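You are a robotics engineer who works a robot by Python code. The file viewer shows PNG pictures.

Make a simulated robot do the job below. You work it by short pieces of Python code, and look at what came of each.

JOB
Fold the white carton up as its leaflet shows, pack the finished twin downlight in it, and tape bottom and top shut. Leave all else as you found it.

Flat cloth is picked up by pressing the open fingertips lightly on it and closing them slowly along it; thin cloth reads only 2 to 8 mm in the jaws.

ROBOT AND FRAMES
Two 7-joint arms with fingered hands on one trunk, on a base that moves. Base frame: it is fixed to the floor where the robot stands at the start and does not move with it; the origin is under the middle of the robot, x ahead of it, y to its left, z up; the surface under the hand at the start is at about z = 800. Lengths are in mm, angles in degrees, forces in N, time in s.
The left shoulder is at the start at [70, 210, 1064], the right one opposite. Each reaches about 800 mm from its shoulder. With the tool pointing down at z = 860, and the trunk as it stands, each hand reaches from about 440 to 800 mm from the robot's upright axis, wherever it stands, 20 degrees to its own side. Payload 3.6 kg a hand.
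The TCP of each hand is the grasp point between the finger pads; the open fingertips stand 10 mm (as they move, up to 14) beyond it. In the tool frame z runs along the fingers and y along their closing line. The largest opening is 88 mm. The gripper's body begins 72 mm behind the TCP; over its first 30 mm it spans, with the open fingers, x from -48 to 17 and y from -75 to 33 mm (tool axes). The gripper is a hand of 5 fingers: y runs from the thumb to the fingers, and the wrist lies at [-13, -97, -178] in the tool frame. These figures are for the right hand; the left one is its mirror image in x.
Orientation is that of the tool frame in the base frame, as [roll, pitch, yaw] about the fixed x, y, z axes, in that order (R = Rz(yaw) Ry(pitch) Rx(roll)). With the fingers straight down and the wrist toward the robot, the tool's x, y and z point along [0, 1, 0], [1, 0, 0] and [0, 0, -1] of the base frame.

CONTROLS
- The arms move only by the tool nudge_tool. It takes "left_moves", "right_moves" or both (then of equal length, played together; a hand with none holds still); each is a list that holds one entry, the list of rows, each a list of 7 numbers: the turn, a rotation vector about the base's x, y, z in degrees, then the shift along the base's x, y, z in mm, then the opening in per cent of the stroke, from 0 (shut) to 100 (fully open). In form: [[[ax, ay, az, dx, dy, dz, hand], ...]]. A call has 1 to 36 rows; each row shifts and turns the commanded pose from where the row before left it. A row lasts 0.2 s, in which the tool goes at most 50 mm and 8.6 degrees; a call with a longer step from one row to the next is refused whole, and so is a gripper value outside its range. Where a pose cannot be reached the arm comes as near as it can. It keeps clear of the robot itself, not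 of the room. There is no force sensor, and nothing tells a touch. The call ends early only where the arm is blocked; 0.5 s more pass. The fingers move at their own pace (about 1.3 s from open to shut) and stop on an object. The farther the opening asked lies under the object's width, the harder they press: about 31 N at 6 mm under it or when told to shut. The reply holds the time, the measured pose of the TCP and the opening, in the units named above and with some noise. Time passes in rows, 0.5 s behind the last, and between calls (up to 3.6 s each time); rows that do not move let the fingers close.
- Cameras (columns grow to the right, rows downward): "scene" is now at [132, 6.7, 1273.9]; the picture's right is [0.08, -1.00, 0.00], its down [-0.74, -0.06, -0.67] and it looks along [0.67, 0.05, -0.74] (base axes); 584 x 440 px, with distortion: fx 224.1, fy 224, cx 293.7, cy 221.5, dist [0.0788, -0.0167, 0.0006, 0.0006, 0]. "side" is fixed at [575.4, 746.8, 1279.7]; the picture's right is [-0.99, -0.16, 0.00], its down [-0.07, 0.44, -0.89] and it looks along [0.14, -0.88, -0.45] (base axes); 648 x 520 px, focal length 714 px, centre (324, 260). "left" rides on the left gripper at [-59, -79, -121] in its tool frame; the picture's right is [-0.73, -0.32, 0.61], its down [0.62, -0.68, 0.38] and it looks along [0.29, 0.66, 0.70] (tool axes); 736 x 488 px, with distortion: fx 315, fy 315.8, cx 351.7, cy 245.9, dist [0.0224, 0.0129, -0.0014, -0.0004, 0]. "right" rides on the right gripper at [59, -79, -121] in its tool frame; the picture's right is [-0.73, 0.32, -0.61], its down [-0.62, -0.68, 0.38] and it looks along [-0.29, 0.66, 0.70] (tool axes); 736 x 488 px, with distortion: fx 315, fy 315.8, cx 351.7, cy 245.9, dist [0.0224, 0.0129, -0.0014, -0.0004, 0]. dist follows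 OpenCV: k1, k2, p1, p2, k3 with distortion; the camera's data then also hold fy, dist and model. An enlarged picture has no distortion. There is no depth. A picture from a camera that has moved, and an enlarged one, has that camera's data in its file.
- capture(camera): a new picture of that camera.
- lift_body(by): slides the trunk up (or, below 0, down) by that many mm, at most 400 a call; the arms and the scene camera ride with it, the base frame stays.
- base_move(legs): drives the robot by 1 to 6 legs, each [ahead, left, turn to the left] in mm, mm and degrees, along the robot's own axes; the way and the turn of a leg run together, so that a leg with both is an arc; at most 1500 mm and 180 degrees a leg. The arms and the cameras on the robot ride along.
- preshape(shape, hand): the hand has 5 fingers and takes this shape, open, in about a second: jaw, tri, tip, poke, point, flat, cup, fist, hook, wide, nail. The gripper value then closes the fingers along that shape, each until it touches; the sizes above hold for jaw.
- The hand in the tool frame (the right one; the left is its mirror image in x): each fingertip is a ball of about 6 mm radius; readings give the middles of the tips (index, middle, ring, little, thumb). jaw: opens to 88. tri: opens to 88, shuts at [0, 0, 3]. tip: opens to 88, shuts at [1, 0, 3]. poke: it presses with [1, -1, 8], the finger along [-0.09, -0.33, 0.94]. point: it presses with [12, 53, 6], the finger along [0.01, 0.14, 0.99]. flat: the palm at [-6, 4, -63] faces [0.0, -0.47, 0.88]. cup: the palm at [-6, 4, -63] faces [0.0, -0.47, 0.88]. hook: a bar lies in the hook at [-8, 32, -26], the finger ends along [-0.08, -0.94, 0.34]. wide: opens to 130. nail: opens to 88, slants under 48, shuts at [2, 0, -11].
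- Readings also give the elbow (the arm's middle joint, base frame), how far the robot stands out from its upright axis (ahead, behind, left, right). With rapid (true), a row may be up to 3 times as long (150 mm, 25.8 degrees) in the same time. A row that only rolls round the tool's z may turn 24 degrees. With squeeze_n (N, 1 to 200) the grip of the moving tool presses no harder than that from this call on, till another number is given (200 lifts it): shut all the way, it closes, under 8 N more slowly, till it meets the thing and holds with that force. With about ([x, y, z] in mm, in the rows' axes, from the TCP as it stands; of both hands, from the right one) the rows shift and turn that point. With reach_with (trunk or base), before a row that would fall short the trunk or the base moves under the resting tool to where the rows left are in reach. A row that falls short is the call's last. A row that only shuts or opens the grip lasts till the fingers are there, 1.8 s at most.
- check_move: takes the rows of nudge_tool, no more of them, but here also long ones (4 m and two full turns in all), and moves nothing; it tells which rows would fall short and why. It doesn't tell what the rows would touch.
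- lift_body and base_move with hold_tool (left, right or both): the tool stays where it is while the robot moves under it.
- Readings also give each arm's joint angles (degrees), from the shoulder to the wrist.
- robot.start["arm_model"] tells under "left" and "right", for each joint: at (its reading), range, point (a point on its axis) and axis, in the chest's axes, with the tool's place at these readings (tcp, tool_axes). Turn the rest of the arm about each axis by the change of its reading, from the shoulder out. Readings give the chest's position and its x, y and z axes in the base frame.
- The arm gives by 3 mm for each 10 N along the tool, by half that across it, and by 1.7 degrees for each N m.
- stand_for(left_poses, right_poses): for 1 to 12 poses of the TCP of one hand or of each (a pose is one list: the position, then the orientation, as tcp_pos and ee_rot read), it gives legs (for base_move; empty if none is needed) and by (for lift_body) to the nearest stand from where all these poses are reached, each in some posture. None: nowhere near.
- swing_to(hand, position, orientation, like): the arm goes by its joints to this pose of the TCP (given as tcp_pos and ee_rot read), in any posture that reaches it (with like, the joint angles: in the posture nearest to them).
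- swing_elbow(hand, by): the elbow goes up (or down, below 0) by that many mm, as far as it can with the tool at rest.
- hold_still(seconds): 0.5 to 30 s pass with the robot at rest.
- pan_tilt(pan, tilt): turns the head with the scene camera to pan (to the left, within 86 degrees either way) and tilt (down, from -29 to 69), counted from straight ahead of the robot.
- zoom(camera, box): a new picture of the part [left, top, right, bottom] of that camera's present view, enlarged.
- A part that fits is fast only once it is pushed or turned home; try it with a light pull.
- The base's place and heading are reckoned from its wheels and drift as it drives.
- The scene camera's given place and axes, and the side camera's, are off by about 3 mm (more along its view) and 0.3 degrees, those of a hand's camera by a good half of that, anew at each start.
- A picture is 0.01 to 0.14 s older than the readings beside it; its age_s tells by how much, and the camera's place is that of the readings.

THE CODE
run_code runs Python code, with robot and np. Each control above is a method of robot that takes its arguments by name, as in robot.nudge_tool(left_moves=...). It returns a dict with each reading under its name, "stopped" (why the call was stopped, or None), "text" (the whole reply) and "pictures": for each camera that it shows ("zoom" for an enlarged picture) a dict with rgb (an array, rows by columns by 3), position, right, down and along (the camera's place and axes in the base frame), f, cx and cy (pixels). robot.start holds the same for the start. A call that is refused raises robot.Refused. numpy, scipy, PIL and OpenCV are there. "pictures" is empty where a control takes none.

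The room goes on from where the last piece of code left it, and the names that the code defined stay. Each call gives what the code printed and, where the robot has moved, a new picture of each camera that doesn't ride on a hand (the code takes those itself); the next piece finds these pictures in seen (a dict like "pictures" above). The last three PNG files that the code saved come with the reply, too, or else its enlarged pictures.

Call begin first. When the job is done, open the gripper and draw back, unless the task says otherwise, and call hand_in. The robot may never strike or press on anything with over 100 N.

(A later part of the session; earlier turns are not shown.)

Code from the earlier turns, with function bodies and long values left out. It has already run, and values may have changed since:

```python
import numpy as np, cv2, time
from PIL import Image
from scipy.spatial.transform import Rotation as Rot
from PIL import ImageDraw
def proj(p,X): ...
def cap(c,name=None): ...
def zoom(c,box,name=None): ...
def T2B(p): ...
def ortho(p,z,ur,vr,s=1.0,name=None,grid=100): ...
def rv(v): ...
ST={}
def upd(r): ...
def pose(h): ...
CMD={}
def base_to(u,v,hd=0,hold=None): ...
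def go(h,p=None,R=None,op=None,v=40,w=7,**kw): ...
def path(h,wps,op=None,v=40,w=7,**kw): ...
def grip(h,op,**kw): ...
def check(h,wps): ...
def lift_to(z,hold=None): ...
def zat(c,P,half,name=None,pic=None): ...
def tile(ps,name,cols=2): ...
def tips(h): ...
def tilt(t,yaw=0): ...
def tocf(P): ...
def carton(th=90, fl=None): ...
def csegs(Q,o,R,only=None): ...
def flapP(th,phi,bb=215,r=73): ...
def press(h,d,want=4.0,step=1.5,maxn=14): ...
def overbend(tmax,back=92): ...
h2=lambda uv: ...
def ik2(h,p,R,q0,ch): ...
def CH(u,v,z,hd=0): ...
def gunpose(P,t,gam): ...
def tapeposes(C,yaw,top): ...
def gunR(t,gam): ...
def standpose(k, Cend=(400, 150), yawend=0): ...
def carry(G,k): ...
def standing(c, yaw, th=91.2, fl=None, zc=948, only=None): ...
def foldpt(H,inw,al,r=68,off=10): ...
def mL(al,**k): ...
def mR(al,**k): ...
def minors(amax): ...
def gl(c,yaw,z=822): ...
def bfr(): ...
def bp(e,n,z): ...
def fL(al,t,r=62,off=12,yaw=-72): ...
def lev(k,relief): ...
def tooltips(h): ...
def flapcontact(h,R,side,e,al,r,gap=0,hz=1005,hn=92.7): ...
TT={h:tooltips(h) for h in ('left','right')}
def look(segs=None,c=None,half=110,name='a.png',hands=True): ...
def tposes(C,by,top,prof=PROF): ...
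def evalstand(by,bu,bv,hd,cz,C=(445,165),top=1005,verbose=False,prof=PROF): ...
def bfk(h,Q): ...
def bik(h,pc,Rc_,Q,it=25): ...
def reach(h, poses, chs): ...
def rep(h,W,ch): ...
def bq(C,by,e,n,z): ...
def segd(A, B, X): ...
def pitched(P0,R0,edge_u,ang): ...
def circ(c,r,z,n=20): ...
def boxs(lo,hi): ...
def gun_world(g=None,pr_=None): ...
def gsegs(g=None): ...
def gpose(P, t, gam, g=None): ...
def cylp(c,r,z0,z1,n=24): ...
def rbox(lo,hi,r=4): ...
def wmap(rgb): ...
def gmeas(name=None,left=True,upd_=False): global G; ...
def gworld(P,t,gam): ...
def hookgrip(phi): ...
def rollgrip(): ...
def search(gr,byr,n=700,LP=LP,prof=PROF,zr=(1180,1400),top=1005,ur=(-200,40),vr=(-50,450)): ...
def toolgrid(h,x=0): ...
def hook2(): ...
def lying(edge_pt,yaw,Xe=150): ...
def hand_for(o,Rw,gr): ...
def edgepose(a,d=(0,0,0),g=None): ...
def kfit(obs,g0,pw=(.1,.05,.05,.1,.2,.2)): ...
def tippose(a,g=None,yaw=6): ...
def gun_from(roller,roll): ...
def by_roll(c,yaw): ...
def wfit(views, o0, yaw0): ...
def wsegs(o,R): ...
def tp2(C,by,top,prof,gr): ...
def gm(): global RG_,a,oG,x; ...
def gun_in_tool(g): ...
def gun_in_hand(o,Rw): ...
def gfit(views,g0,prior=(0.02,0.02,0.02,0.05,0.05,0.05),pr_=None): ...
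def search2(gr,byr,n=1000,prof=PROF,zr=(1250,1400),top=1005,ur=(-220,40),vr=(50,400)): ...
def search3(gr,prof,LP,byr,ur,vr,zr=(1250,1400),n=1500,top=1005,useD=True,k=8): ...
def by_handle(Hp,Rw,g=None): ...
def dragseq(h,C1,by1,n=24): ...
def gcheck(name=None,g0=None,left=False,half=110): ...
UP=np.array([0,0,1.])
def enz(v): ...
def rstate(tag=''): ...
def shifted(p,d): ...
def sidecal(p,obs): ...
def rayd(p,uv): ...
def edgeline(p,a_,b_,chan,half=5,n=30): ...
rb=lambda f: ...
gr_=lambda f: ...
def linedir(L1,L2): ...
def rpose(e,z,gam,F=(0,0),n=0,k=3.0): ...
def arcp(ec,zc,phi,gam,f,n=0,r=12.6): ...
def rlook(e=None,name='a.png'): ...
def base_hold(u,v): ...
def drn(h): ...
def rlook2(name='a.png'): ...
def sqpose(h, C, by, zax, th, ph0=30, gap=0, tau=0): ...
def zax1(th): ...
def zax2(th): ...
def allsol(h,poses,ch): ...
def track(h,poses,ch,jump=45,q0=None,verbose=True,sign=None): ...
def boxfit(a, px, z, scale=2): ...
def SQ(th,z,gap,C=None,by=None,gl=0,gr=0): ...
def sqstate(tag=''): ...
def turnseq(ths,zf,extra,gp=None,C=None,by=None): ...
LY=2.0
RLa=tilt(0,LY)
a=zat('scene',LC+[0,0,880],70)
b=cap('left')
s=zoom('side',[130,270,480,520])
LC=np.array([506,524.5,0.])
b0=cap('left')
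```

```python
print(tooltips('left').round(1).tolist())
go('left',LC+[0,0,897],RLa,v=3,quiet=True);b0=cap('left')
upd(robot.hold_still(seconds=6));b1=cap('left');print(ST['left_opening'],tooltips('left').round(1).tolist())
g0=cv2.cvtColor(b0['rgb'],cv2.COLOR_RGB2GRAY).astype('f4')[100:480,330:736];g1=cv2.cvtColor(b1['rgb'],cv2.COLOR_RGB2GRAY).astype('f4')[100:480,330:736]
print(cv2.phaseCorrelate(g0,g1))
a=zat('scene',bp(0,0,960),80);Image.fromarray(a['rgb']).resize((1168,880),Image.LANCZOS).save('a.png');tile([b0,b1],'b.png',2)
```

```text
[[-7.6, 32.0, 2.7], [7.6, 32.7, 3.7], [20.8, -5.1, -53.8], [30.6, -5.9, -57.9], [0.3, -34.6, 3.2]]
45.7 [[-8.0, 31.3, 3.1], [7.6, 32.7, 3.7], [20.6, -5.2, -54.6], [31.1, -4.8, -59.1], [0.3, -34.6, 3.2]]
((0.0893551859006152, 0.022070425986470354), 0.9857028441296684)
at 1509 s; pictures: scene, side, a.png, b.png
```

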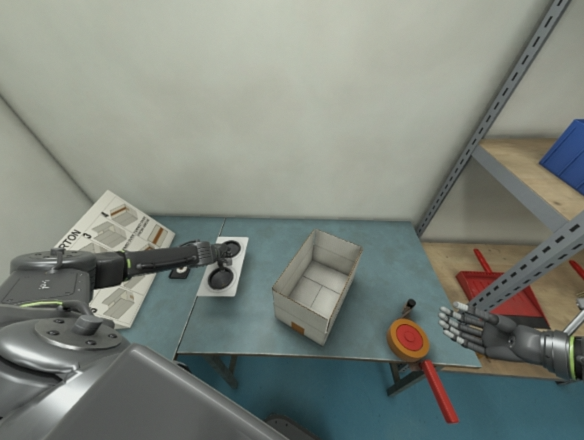

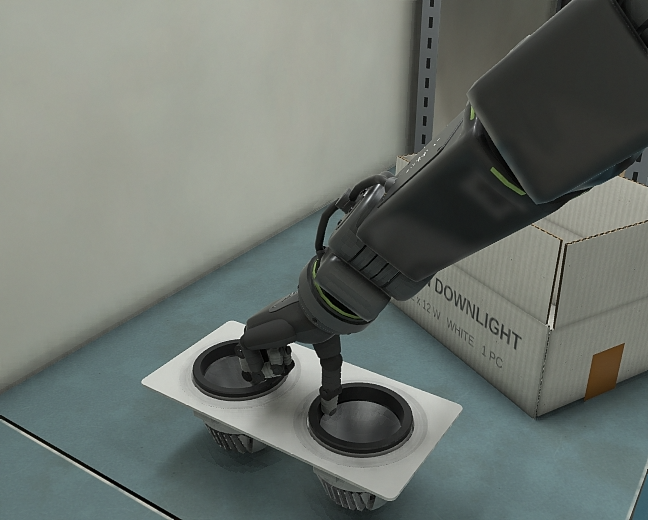

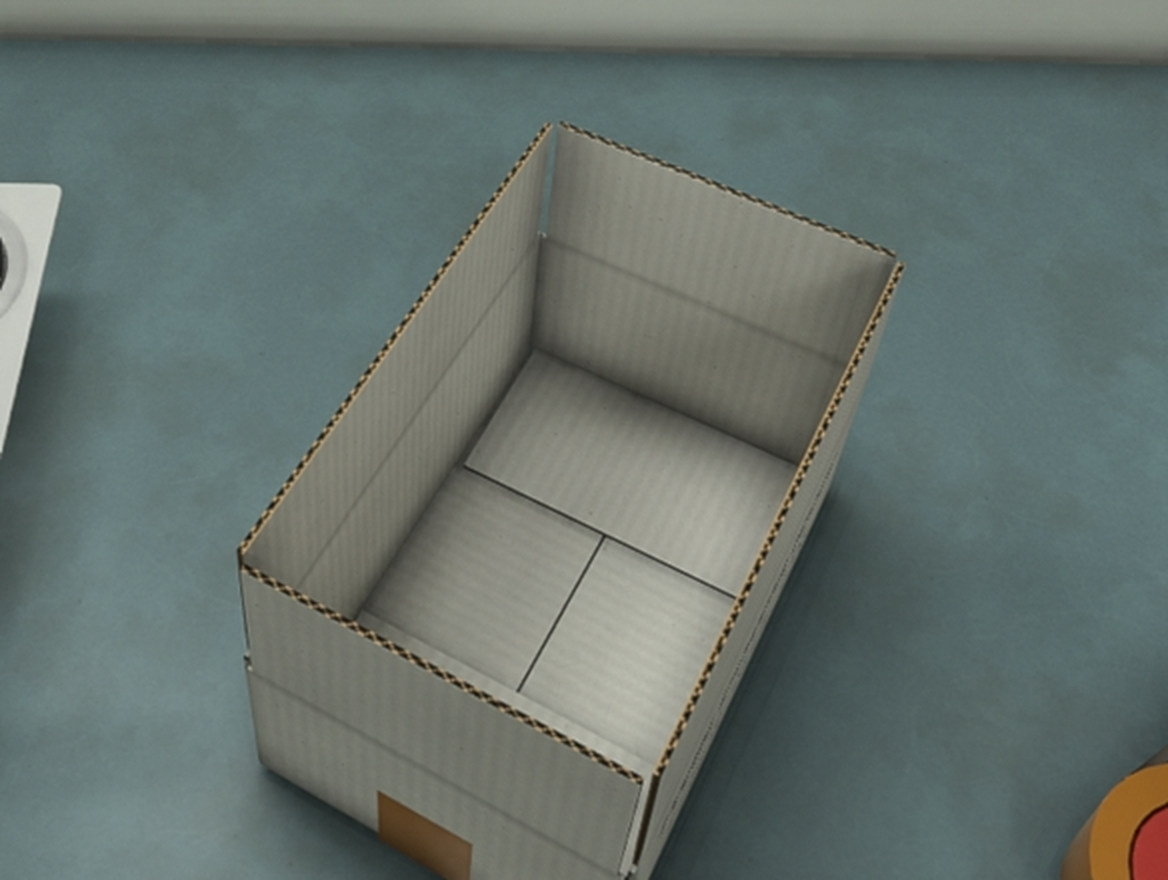

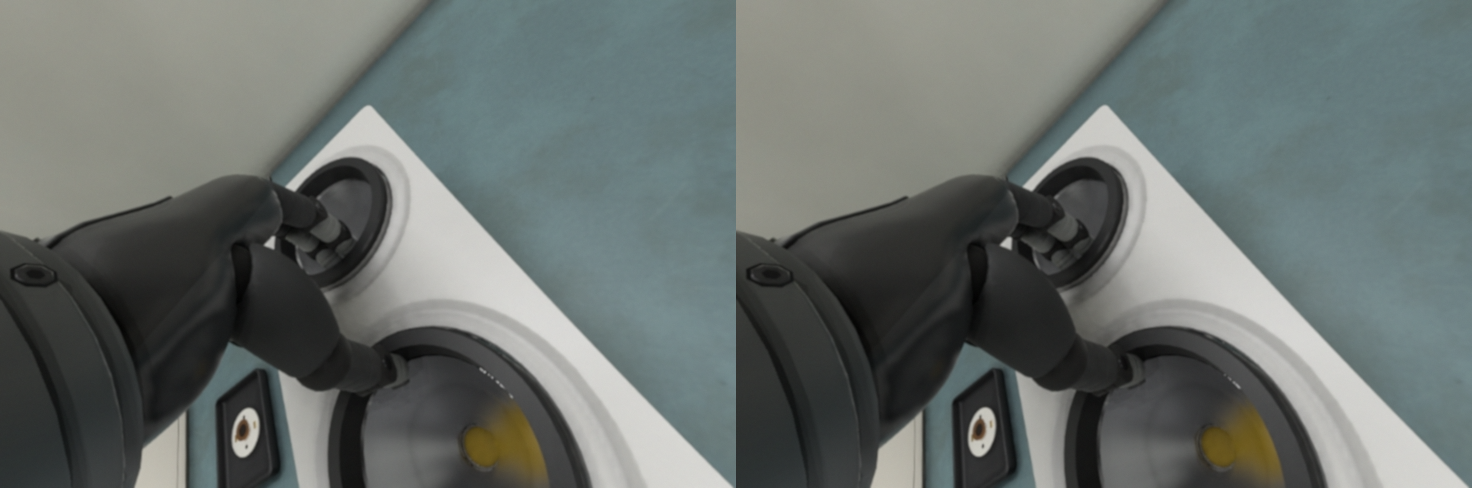

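```python
c,by,by2=boxfit(a,[(555,122),(902,258),(241,560),(652,782)],1001)
BC=np.array([c[0],c[1],0]);BY=by;E,N=bfr()
RLb=tilt(0,BY-90)
W=[(LC+[0,0,1108],RLa),(BC+E*1+[0,0,1108],RLb)]
r=check('left',W+[(BC+[0,0,885],RLb)])
if 'every row' in r['text']:
    path('left',W[:1],v=12,quiet=True);path('left',W[1:],v=12,w=3)
a=zat('scene',bp(0,0,1040),100);b=cap('left');s=zoom('side',[300,0,648,280])
tile([a,b,s,cap('right')],'a.png',2)
```

```text
[[ 605.5  191.9 1001. ]
 [ 527.9   30.8 1001. ]
 [ 357.   320.2 1001. ]
 [ 278.1  159.7 1001. ]] centre [ 442.1  175.7 1001. ] len 280.4 wid 178.8 by 62.7 64.1
left every row is in reach
left fingertips at the last pose, as now bent (base frame): [[489.0, -50.0, 882.0], [501.0, -42.0, 882.0], [489.0, -3.0, 940.0], [496.0, 3.0, 944.0], [453.0, 7.0, 882.0]]
left: p=[ 443.48  174.64 1105.4 ] z=[  -0.    0. -100.] y=[ 89. -46.  -1.] op=44.6 elb=[ 309.  519. 1271.] q=[ 57.  42. -71. 111.  35. -75.  61.] dp=[ 0.45 -0.57 -2.6 ] dr=[ 0.14  0.27 -0.  ]
  chest [ -95.62  251.07 1401.8 ] t 1519.8
at 1520 s; pictures: scene, side, a.png
```

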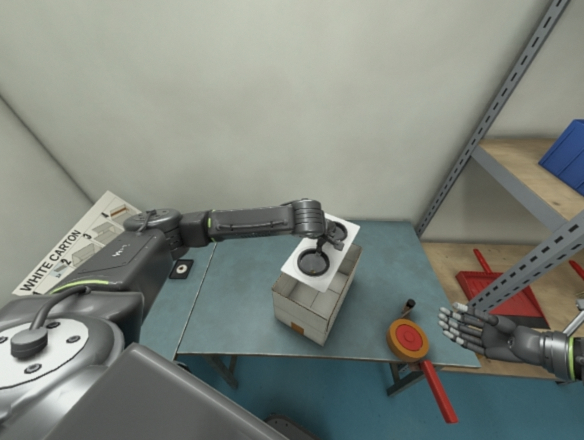

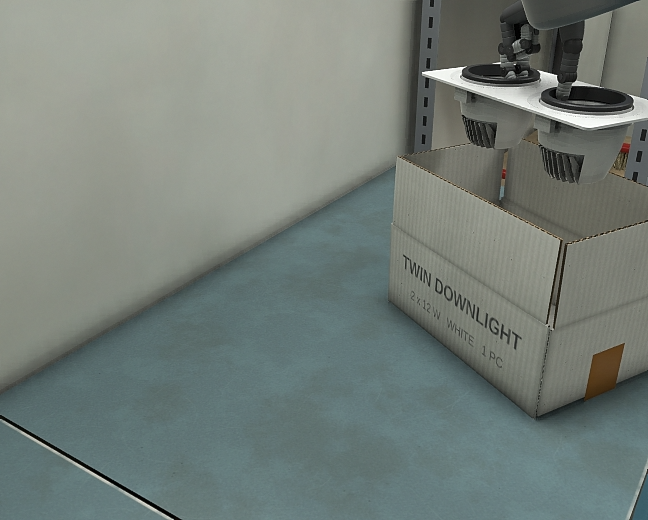

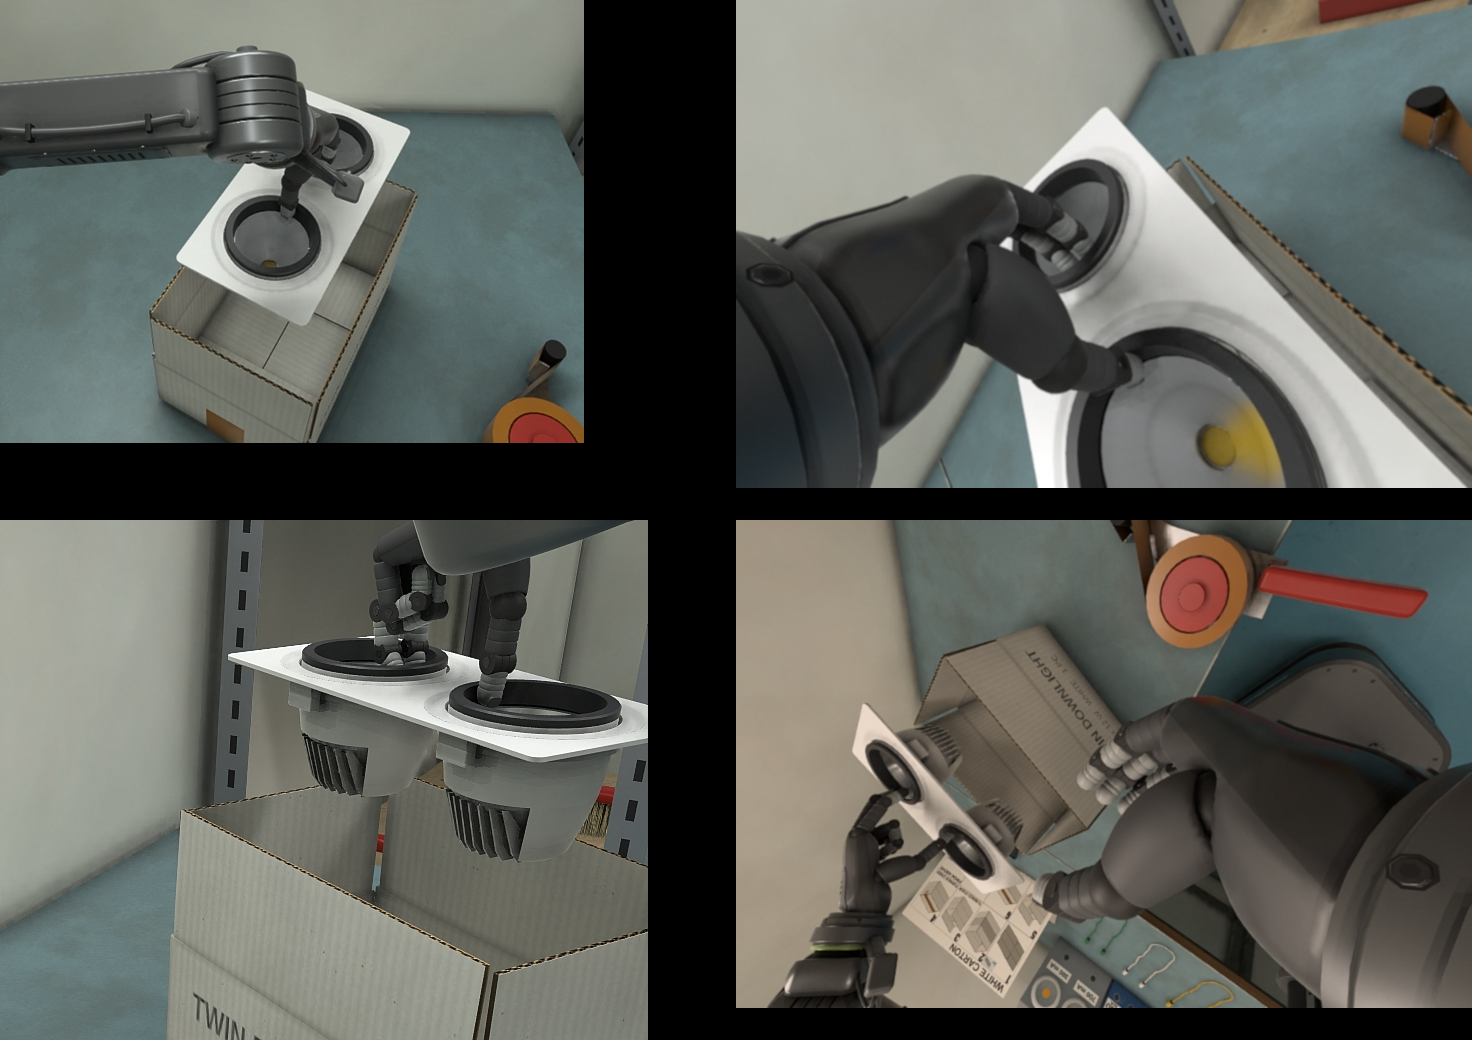

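```python
go('left',BC+E*1+[0,0,1014],RLb,v=10)
a=zat('scene',bp(0,0,1010),90);b=cap('left');s=zoom('side',[370,80,648,303]);r_=zat('right',bp(0,0,1010),150)
tile([a,b,s,r_],'a.png',2)
ortho(a,1006,(250,640),(0,350),s=2,name='b.png',grid=50);
```

```text
left: p=[ 443.09  173.81 1013.5 ] z=[  -0.    0. -100.] y=[ 89. -46.  -1.] op=44.1 elb=[ 289.  509. 1239.] q=[ 49.  40. -75. 101.  25. -64.  63.] dp=[ 0.06 -1.4  -0.5 ] dr=[ 0.14  0.27 -0.  ]
  chest [ -94.99  251.13 1400.5 ] t 1522.5
at 1522 s; pictures: scene, side, a.png, b.png
```

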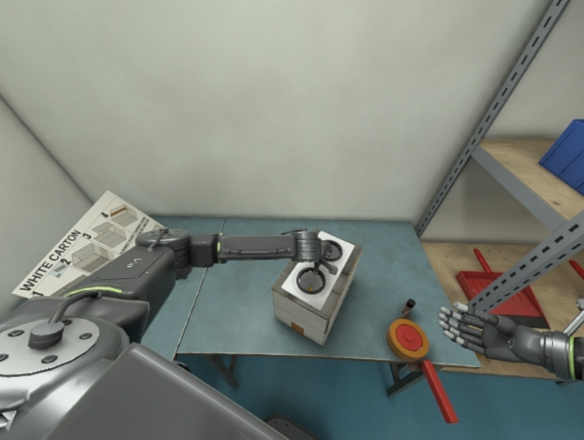

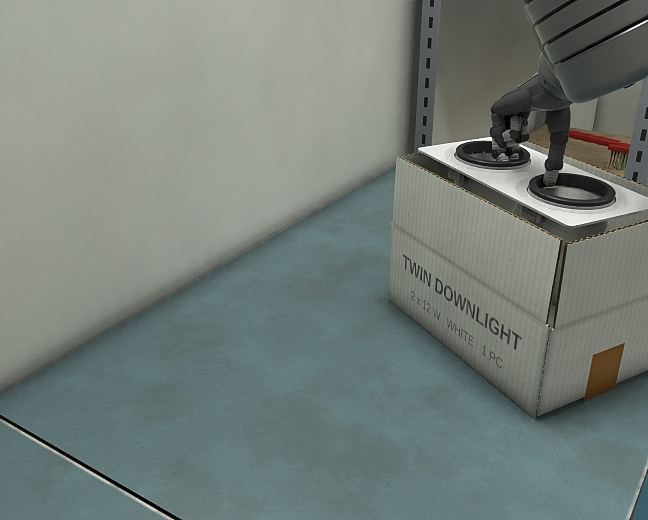

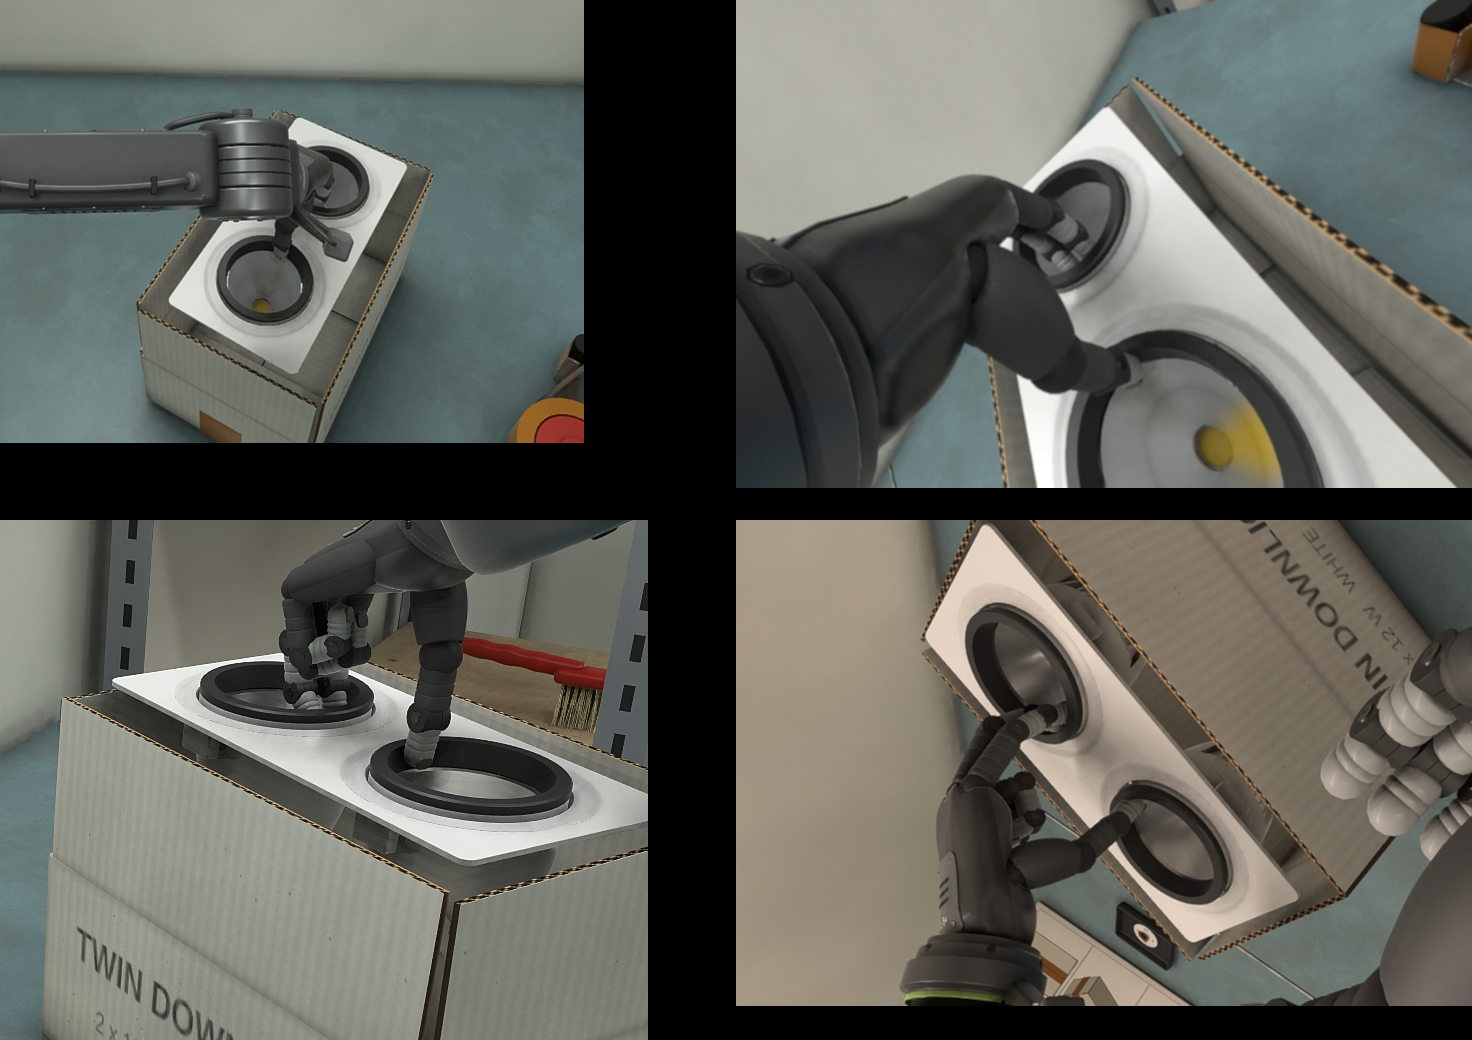

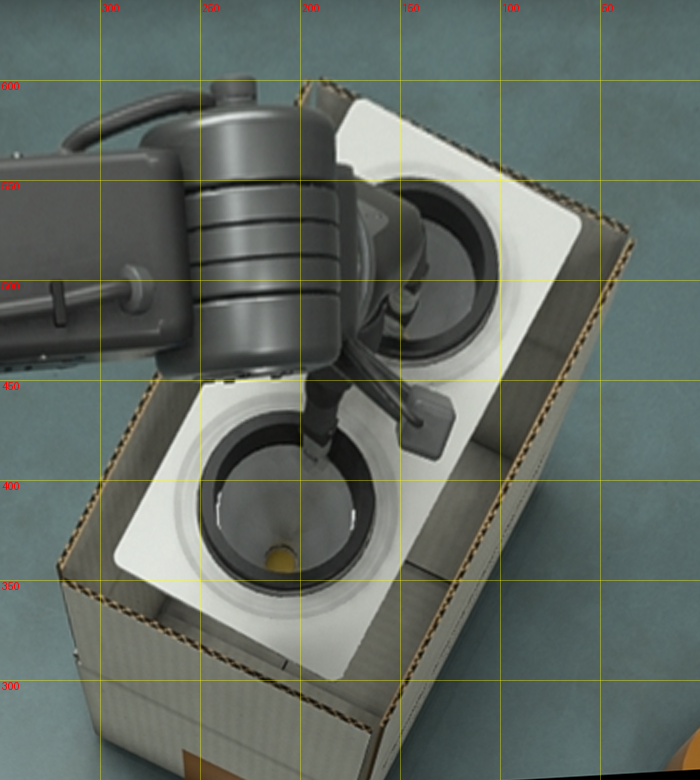

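```python
RLb=tilt(0,BY-89.2)
for z in (995,970,940,910):
    go('left',BC+E*0.5+[0,0,z],RLb,v=8,quiet=True);p,R=pose('left');print(z,(p-CMD['left'][0]).round(1),Rot.from_matrix(R@RLb.T).as_rotvec(degrees=True).round(1),ST['left_elbow'])
a=zat('scene',bp(0,0,980),90);b=cap('left');s=zoom('side',[340,60,648,307]);r_=zat('right',bp(0,0,1000),170)
tile([a,b,s,r_],'a.png',2)
```

```text
995 [-1.2 -2.6 -0.6] [ 0.2  0.4 -0.3] [467.7, 346.3, 1230.2]
970 [-0.8 -0.8  0.6] [ 0.3  0.3 -0.3] [463.3, 344.0, 1222.1]
940 [-1.7 -1.3 -0.3] [ 0.2  0.4 -0.3] [456.1, 343.6, 1212.5]
910 [-1.6  0.6 -2. ] [ 0.3  0.3 -0.3] [444.0, 334.6, 1199.1]
at 1527 s; pictures: scene, side, a.png
```

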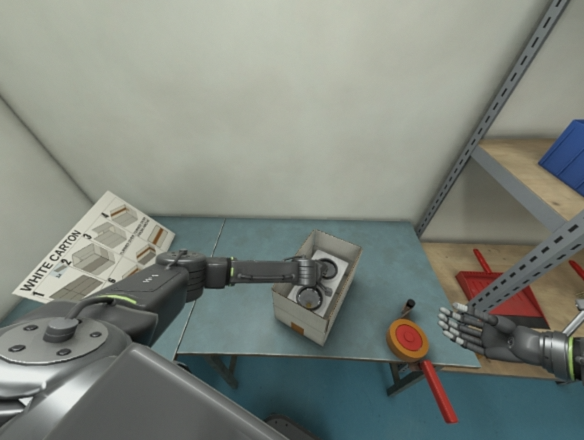

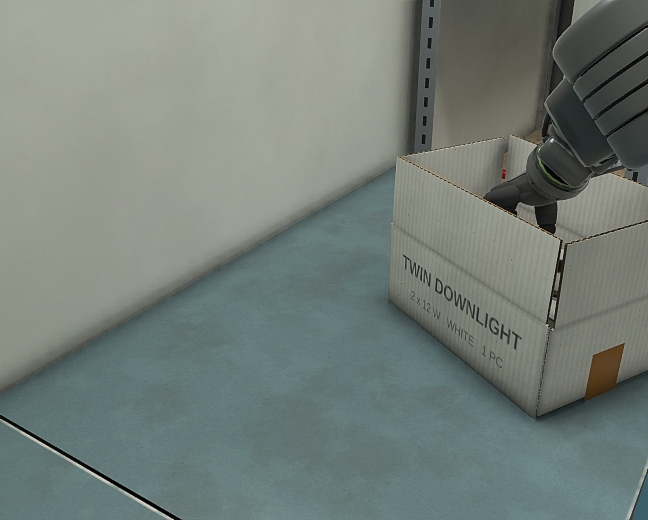

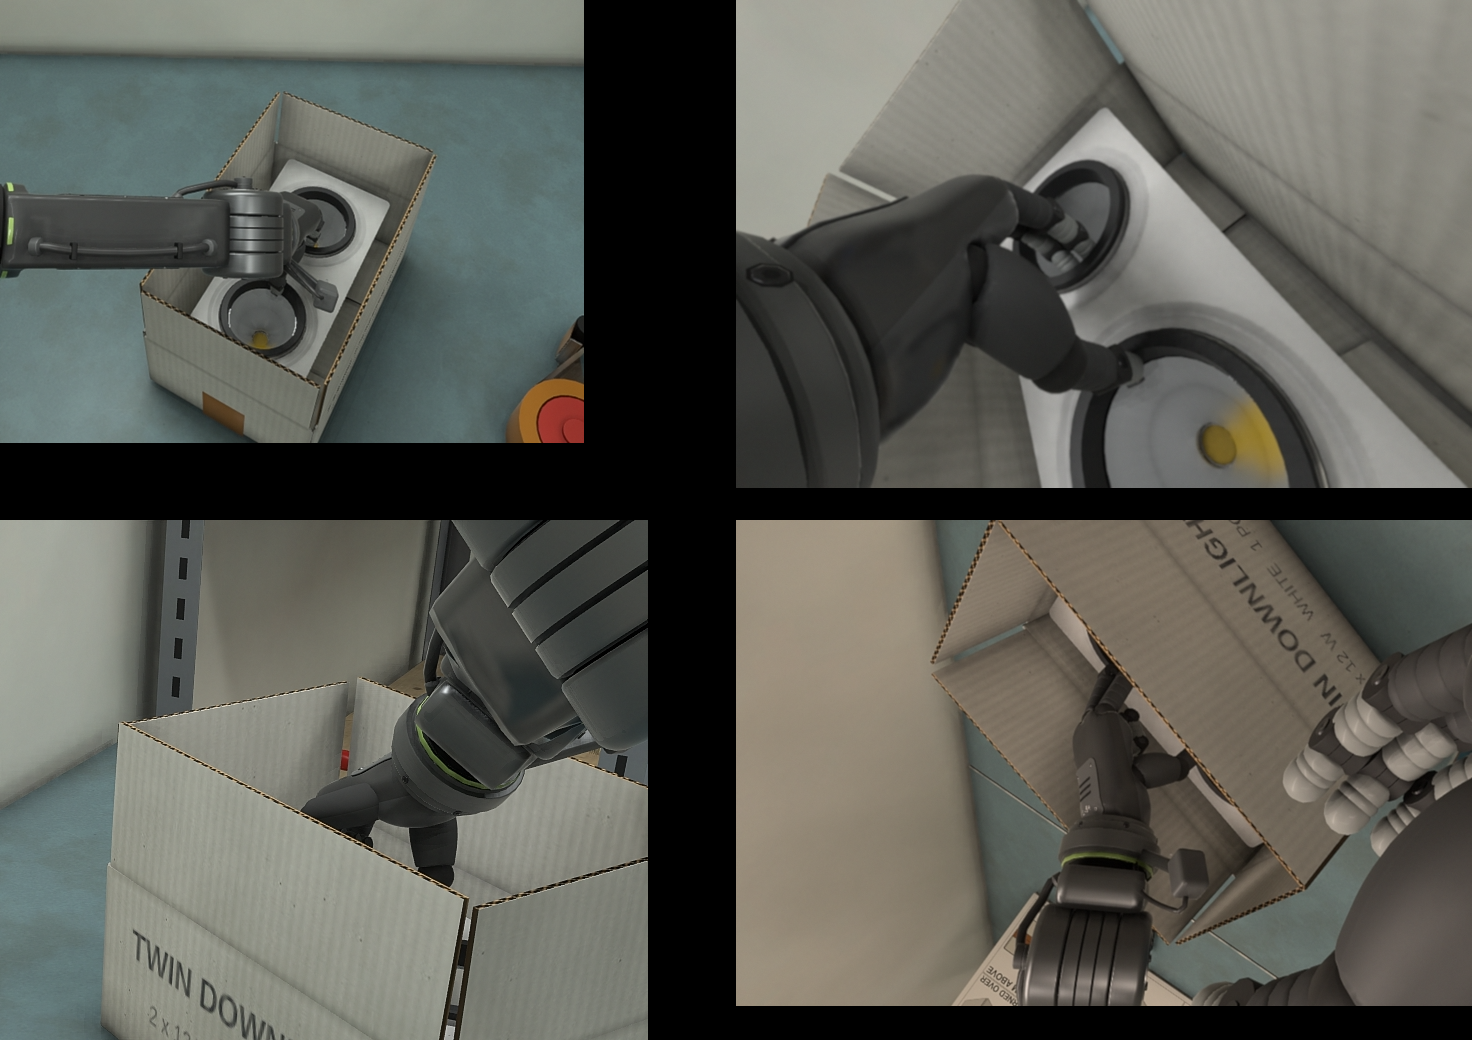

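```python
for z in (898,893,890,887,884.5,882,880):
    go('left',BC+E*0.5+[0,0,z],RLb,v=3,quiet=True);p,R=pose('left');dp=p-CMD['left'][0];print(z,dp.round(1),Rot.from_matrix(R@RLb.T).as_rotvec(degrees=True).round(1),ST['left_opening'])
    if dp[2]>1.5: break
tile([zat('scene',bp(0,0,960),90),cap('left')],'a.png',2)
```

```text
898 [-0.1 -0.5 -1.3] [ 0.3  0.3 -0.3] 44.2
893 [-0.8  0.1 -1. ] [ 0.2  0.4 -0.3] 44.2
890 [-0.4  0.1 -1. ] [ 0.2  0.4 -0.3] 44.2
887 [ 0.  -2.   1.5] [ 0.2  0.4 -0.3] 44.0
884.5 [-0.1 -2.   3.6] [ 0.2  0.4 -0.3] 44.2
at 1531 s; pictures: scene, side, a.png
```

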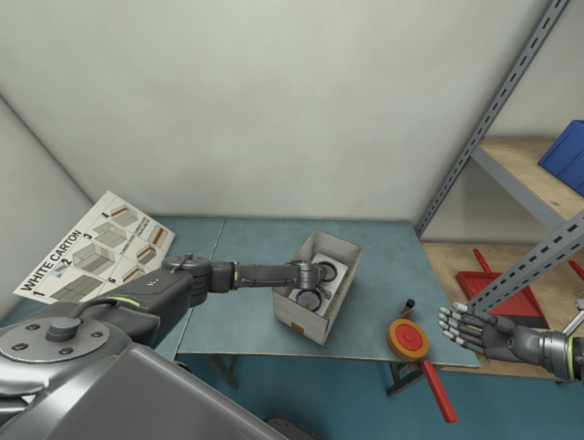

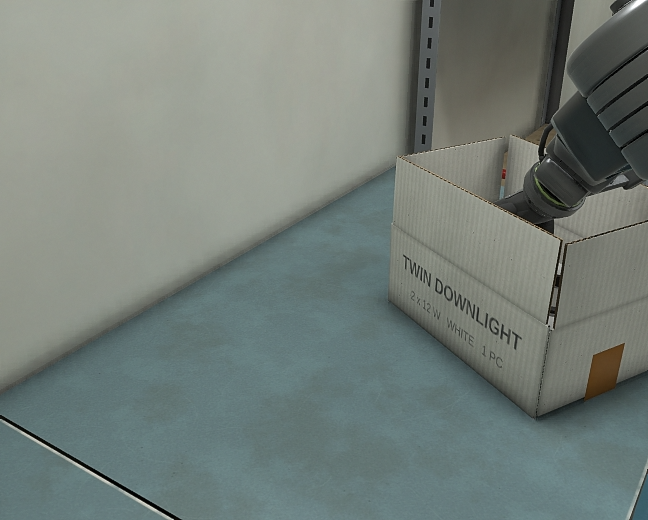

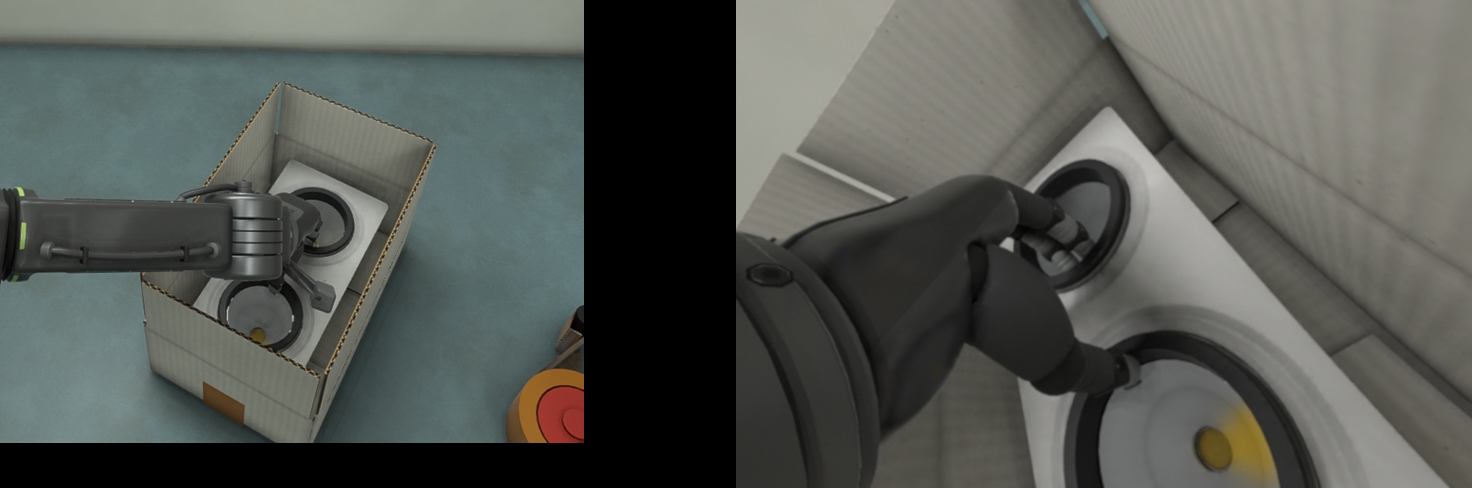

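```python
go('left',BC+E*0.5+[0,0,887.5],RLb,v=3,quiet=True)
grip('left',92,squeeze_n=200)
go('left',BC+E*0.5+[0,0,915],RLb,v=5,quiet=True)
go('left',BC+E*0.5+[0,0,1060],RLb,v=20,quiet=True);b=cap('left')
go('left',BC+N*190+[0,0,1080],RLb,v=25)
a=zat('scene',bp(0,0,960),80);Image.fromarray(a['rgb']).resize((1168,880),Image.LANCZOS).save('a.png');tile([b,cap('left')],'b.png',2)
```

```text
left: p=[440.87 175.33 888.3 ] z=[  -1.    0. -100.] y=[ 89. -45.  -1.] op=80.2 elb=[ 260.  477. 1192.] q=[ 40.  31. -78.  79.  14. -47.  66.] dp=[-1.71 -0.11  0.8 ] dr=[ 0.27  0.31 -0.3 ]
  chest [ -96.87  250.18 1402.5 ] t 1533.2
left: p=[ 528.96  343.3  1079.3 ] z=[  -0.    0. -100.] y=[ 89. -45.  -1.] op=80.2 elb=[ 264.  622. 1313.] q=[ 53.  64. -69. 100.  50. -50.  39.] dp=[-0.33 -1.21 -0.7 ] dr=[ 0.13  0.27 -0.3 ]
  chest [ -96.82  252.28 1400.9 ] t 1539.9
at 1540 s; pictures: scene, side, a.png, b.png
```

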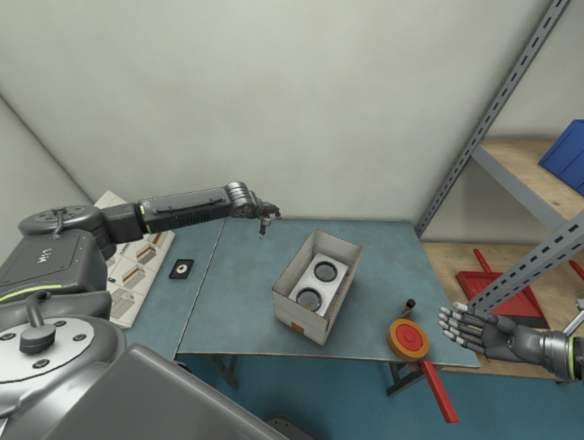

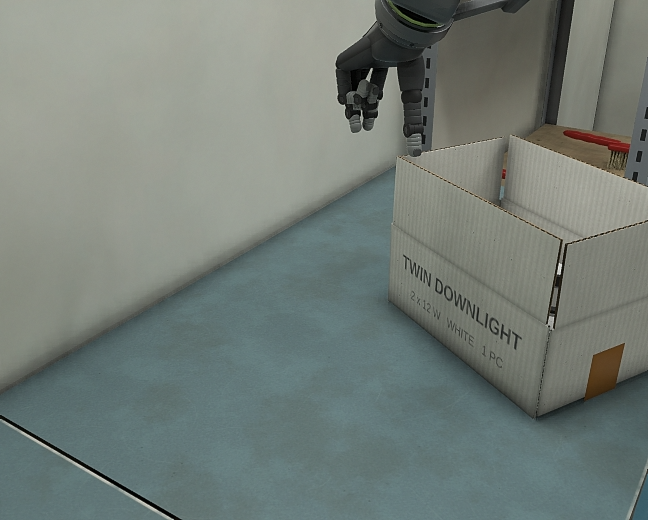

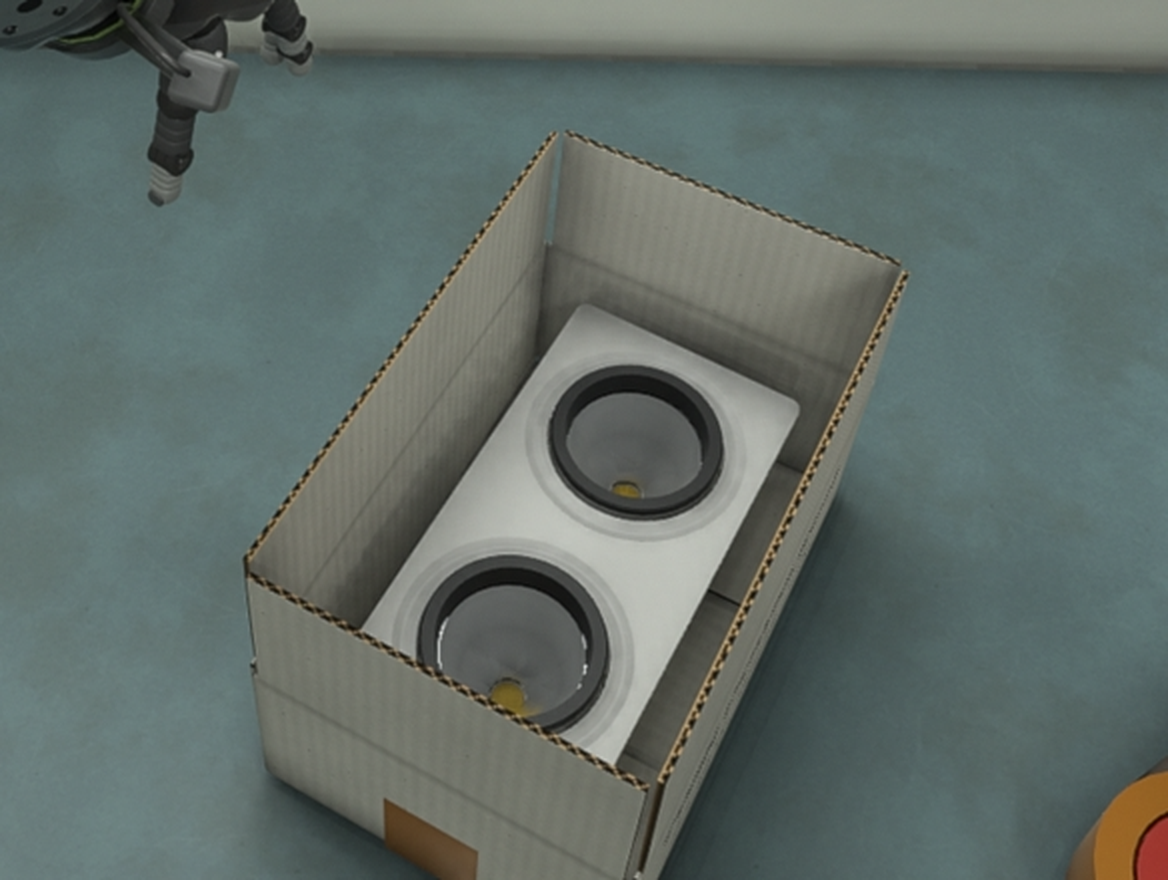

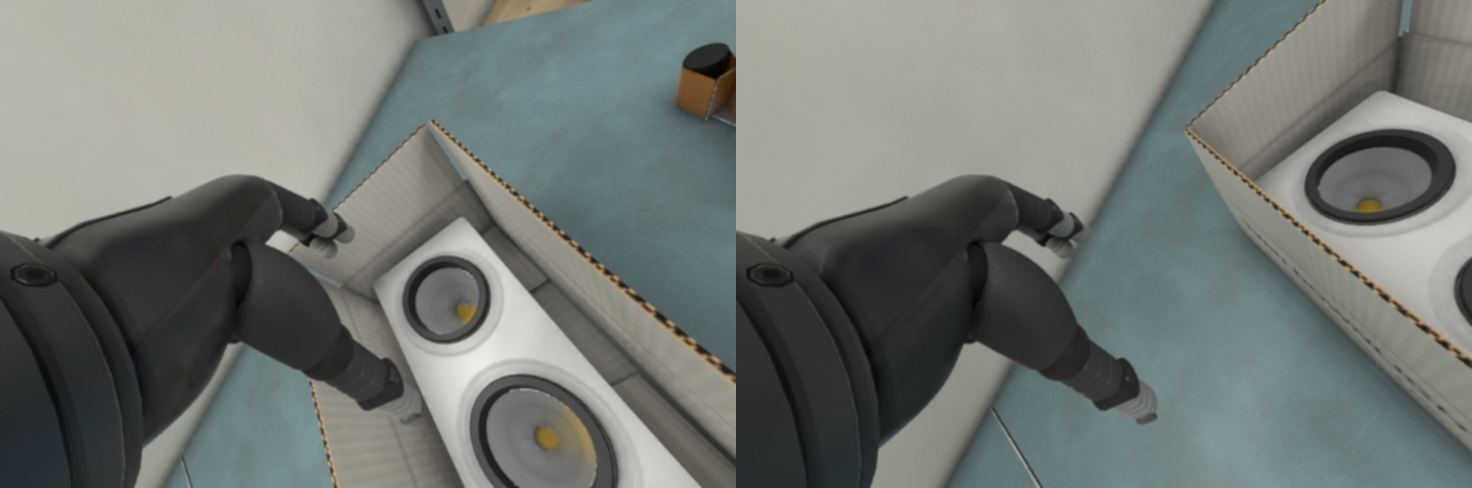

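```python
def boxortho(p,z,er,nr,s=3,grid=10):
    es=np.arange(er[1],er[0],-1/s);ns=np.arange(nr[1],nr[0],-1/s);Ee,Nn=np.meshgrid(es,ns,indexing='ij')
    X=BC+Ee[...,None]*E+Nn[...,None]*N+np.array([0,0,z]);uv=proj(p,T2B(X.reshape(-1,3))).reshape(*Ee.shape,2).astype('f4')
    I=Image.fromarray(cv2.remap(p['rgb'],uv[...,0],uv[...,1],cv2.INTER_CUBIC));D=ImageDraw.Draw(I,'RGBA')
    if grid:
        for e in range(int(np.ceil(er[0]/grid)*grid),int(er[1])+1,grid): D.line([(0,(er[1]-e)*s),(I.width,(er[1]-e)*s)],fill=(255,255,0,70));D.text((2,(er[1]-e)*s),str(e),fill=(255,0,0,255))
        for n in range(int(np.ceil(nr[0]/grid)*grid),int(nr[1])+1,grid): D.line([((nr[1]-n)*s,0),((nr[1]-n)*s,I.height)],fill=(255,255,0,70));D.text(((nr[1]-n)*s+2,2),str(n),fill=(255,0,0,255))
    return np.array(I)
ims=[]
for se in (1,-1):
    for sn in (1,-1):
        p=zat('scene',bp(se*138,sn*88,1000),30);ims.append(boxortho(p,1001,(se*138-25,se*138+25),(sn*88-30,sn*88+30),10))
tile(ims,'a.png',2)
```

```text
at 1540 s; pictures: a.png
```

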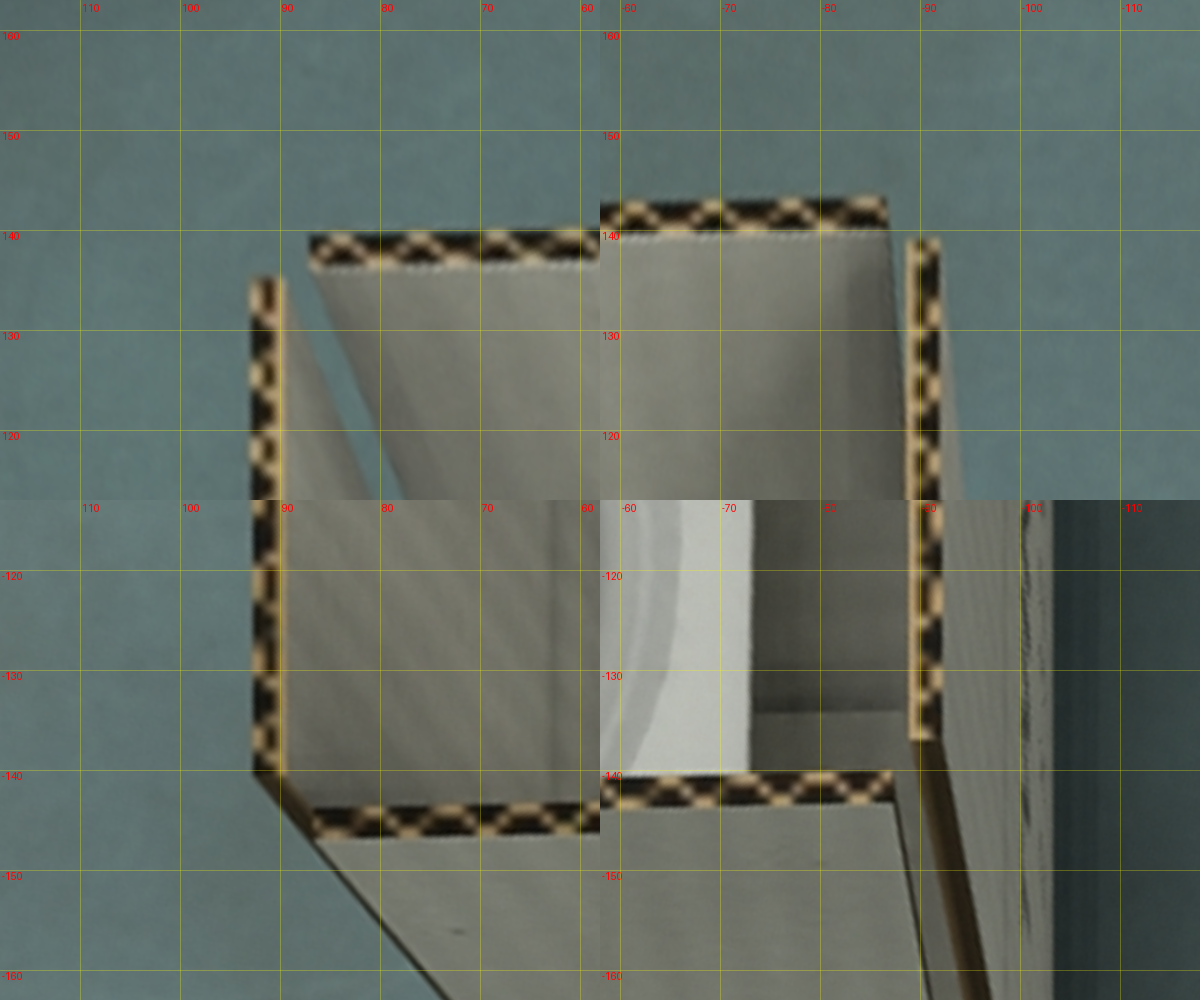

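```python
BC=BC-E*1.5+N*0.3;print(TT)
HB=np.array([[6,20,-9,8],[7,33,-28,9],[8,30,-62,12],[-9,21,-9,8],[-9,36,-29,9],[-9,34,-66,12],[-23,21,-12,8],[-23,34,-31,9],[-24,30,-66,12],[-36,22,-22,8],[-36,30,-38,8],[-38,22,-66,11],
 [0,-17,-18,9],[0,-28,-48,13],[0,-38,-78,16],[0,-5,-85,20],[-28,-5,-85,20],[-13,-52,-118,37],[-13,-97,-178,52],[59,-79,-121,21]],float)
def hbody(h,p,R):
    X=HB[:,:3]*([1,1,1] if h=='right' else [-1,1,1]);return X@R.T+p,HB[:,3]
HZS,HZL,HE,HN=911.0,914.5,141.6,92.7
def panel(kind,side,al):
    a=np.radians(al)
    if kind=='s': H=bp(side*HE,0,HZS);inw=-side*E;ax=N;hw=87;ln=90
    else: H=bp(0,side*HN,HZL);inw=-side*N;ax=E;hw=138;ln=91
    return H,inw*np.sin(a)+UP*np.cos(a),-inw*np.cos(a)+UP*np.sin(a),ax,hw,ln
def pdist(X,r,pn):
    H,d,o,ax,hw,ln=pn;Y=X-H;q=np.clip(Y@d,0,ln)[:,None]*d+np.clip(Y@ax,-hw,hw)[:,None]*ax;return np.linalg.norm(Y-q,axis=1)-r-1.5
def fcon(h,R,kind,side,al,r,s=0,gap=0,T=None):
    H,d,o,ax,hw,ln=panel(kind,side,al);W=(TT[h] if T is None else T)@R.T;i=np.argmin(W@o);c=W[[0,1,4]].mean(0)
    p=H+ax*s+d*r+o*(7.5+gap)
    return p-o*(W[i]@o)-d*(c@d)-ax*(c@ax),R
def clear(h,ps,pans):
    X,r=hbody(h,*ps);D=np.array([pdist(X,r,pn) for pn in pans]);k=np.unravel_index(D.argmin(),D.shape);return round(D.min()),int(k[0]),int(k[1])
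def SF(al,gap=0):
    f=np.clip(al/90,0,1)
    Rr=tilt(42-22*f,BY-90+15);Rl=rv(N*(22-14*f))@tilt(-4,BY-180+10)
    return fcon('left',Rl,'s',1,al,70,-8,gap),fcon('right',Rr,'s',-1,al,70,-5,gap)
for al in (0,20,45,70,90,98):
    L,Rr=SF(al);pans=[panel('s',1,al),panel('s',-1,al),panel('l',1,2),panel('l',-1,2)]
    Xl,rl=hbody('left',*L);Xr,rr=hbody('right',*Rr)
    print(al,enz(L[0]-BC).round(),enz(L[1][:,2]).round(2),clear('left',L,pans),enz(Rr[0]-BC).round(),clear('right',Rr,pans),round((np.linalg.norm(Xl[:,None]-Xr,axis=2)-rl[:,None]-rr).min()))
cand=[(u,v,z,hd) for u in (-130,-80,-30,15) for v in (170,230,290) for z in (1280,1340,1400) for hd in (-22,-12,-3)]
out={}
for k,h in enumerate(('left','right')):
    W=[SF(a)[k] for a in (0,45,98)];M,Q,P=reach(h,W*len(cand),[CH(*c) for c in cand for _ in W]);out[h]=M.reshape(len(cand),-1)
sc=np.minimum(out['left'].min(1),out['right'].min(1))
for i in np.argsort(-sc)[:8]: print(cand[i],out['left'][i].round(),out['right'][i].round())
```

```text
{'left': array([[ -5.1,   9. ,   4. ],
       [  8.2,   9.4,   4.7],
       [ 25. ,  10.4,   0.2],
       [ 35.2,  11.7, -10.3],
       [  0.1, -10.1,   2. ]]), 'right': array([[  5.1,   8.6,   2.9],
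       [ -8.7,   9.8,   3.4],
       [-23.6,  10.1,   0.2],
       [-35.4,  11.6, -10.1],
       [ -0.6,  -9.2,   2.6]])}
0 [154.  -6. 985.] [-0.38  0.07 -0.92] (4, 0, 0) [-163.   -5.  981.] (-1, 1, 6) 283
20 [129.  -6. 985.] [-0.33  0.07 -0.94] (7, 0, 0) [-136.   -5.  982.] (4, 1, 6) 225
45 [ 99.  -6. 972.] [-0.27  0.07 -0.96] (9, 0, 0) [-104.   -5.  969.] (7, 1, 3) 161
70 [ 78.  -6. 947.] [-0.2   0.07 -0.98] (10, 0, 0) [-83.  -5. 944.] (12, 1, 3) 112
90 [ 71.  -6. 925.] [-0.15  0.07 -0.99] (10, 0, 3) [-76.  -5. 924.] (14, 1, 12) 89
98 [ 70.  -6. 917.] [-0.15  0.07 -0.99] (9, 0, 6) [-75.  -5. 916.] (12, 1, 12) 88
(15, 230, 1280, -22) [ 2. 26. 30.] [ 4. -4. -4.]
(15, 170, 1340, -22) [ 7. 27. 33.] [-5. -5. -4.]
(15, 170, 1280, -22) [ 7. 25. 30.] [-7. -7. -6.]
(15, 230, 1340, -22) [-8. 24. 33.] [6. 3. 2.]
(15, 170, 1400, -22) [-9. 27. 36.] [-5. -4. -5.]
(15, 170, 1280, -12) [-10.  20.  27.] [ -5. -11.  -9.]
(-130, 170, 1280, -22) [-50. -50.   9.] [-16. -15. -15.]
(-130, 170, 1280, -12) [-50. -50. -50.] [ -9. -10.  -5.]
at 1540 s; pictures: none, as the robot has not moved
```

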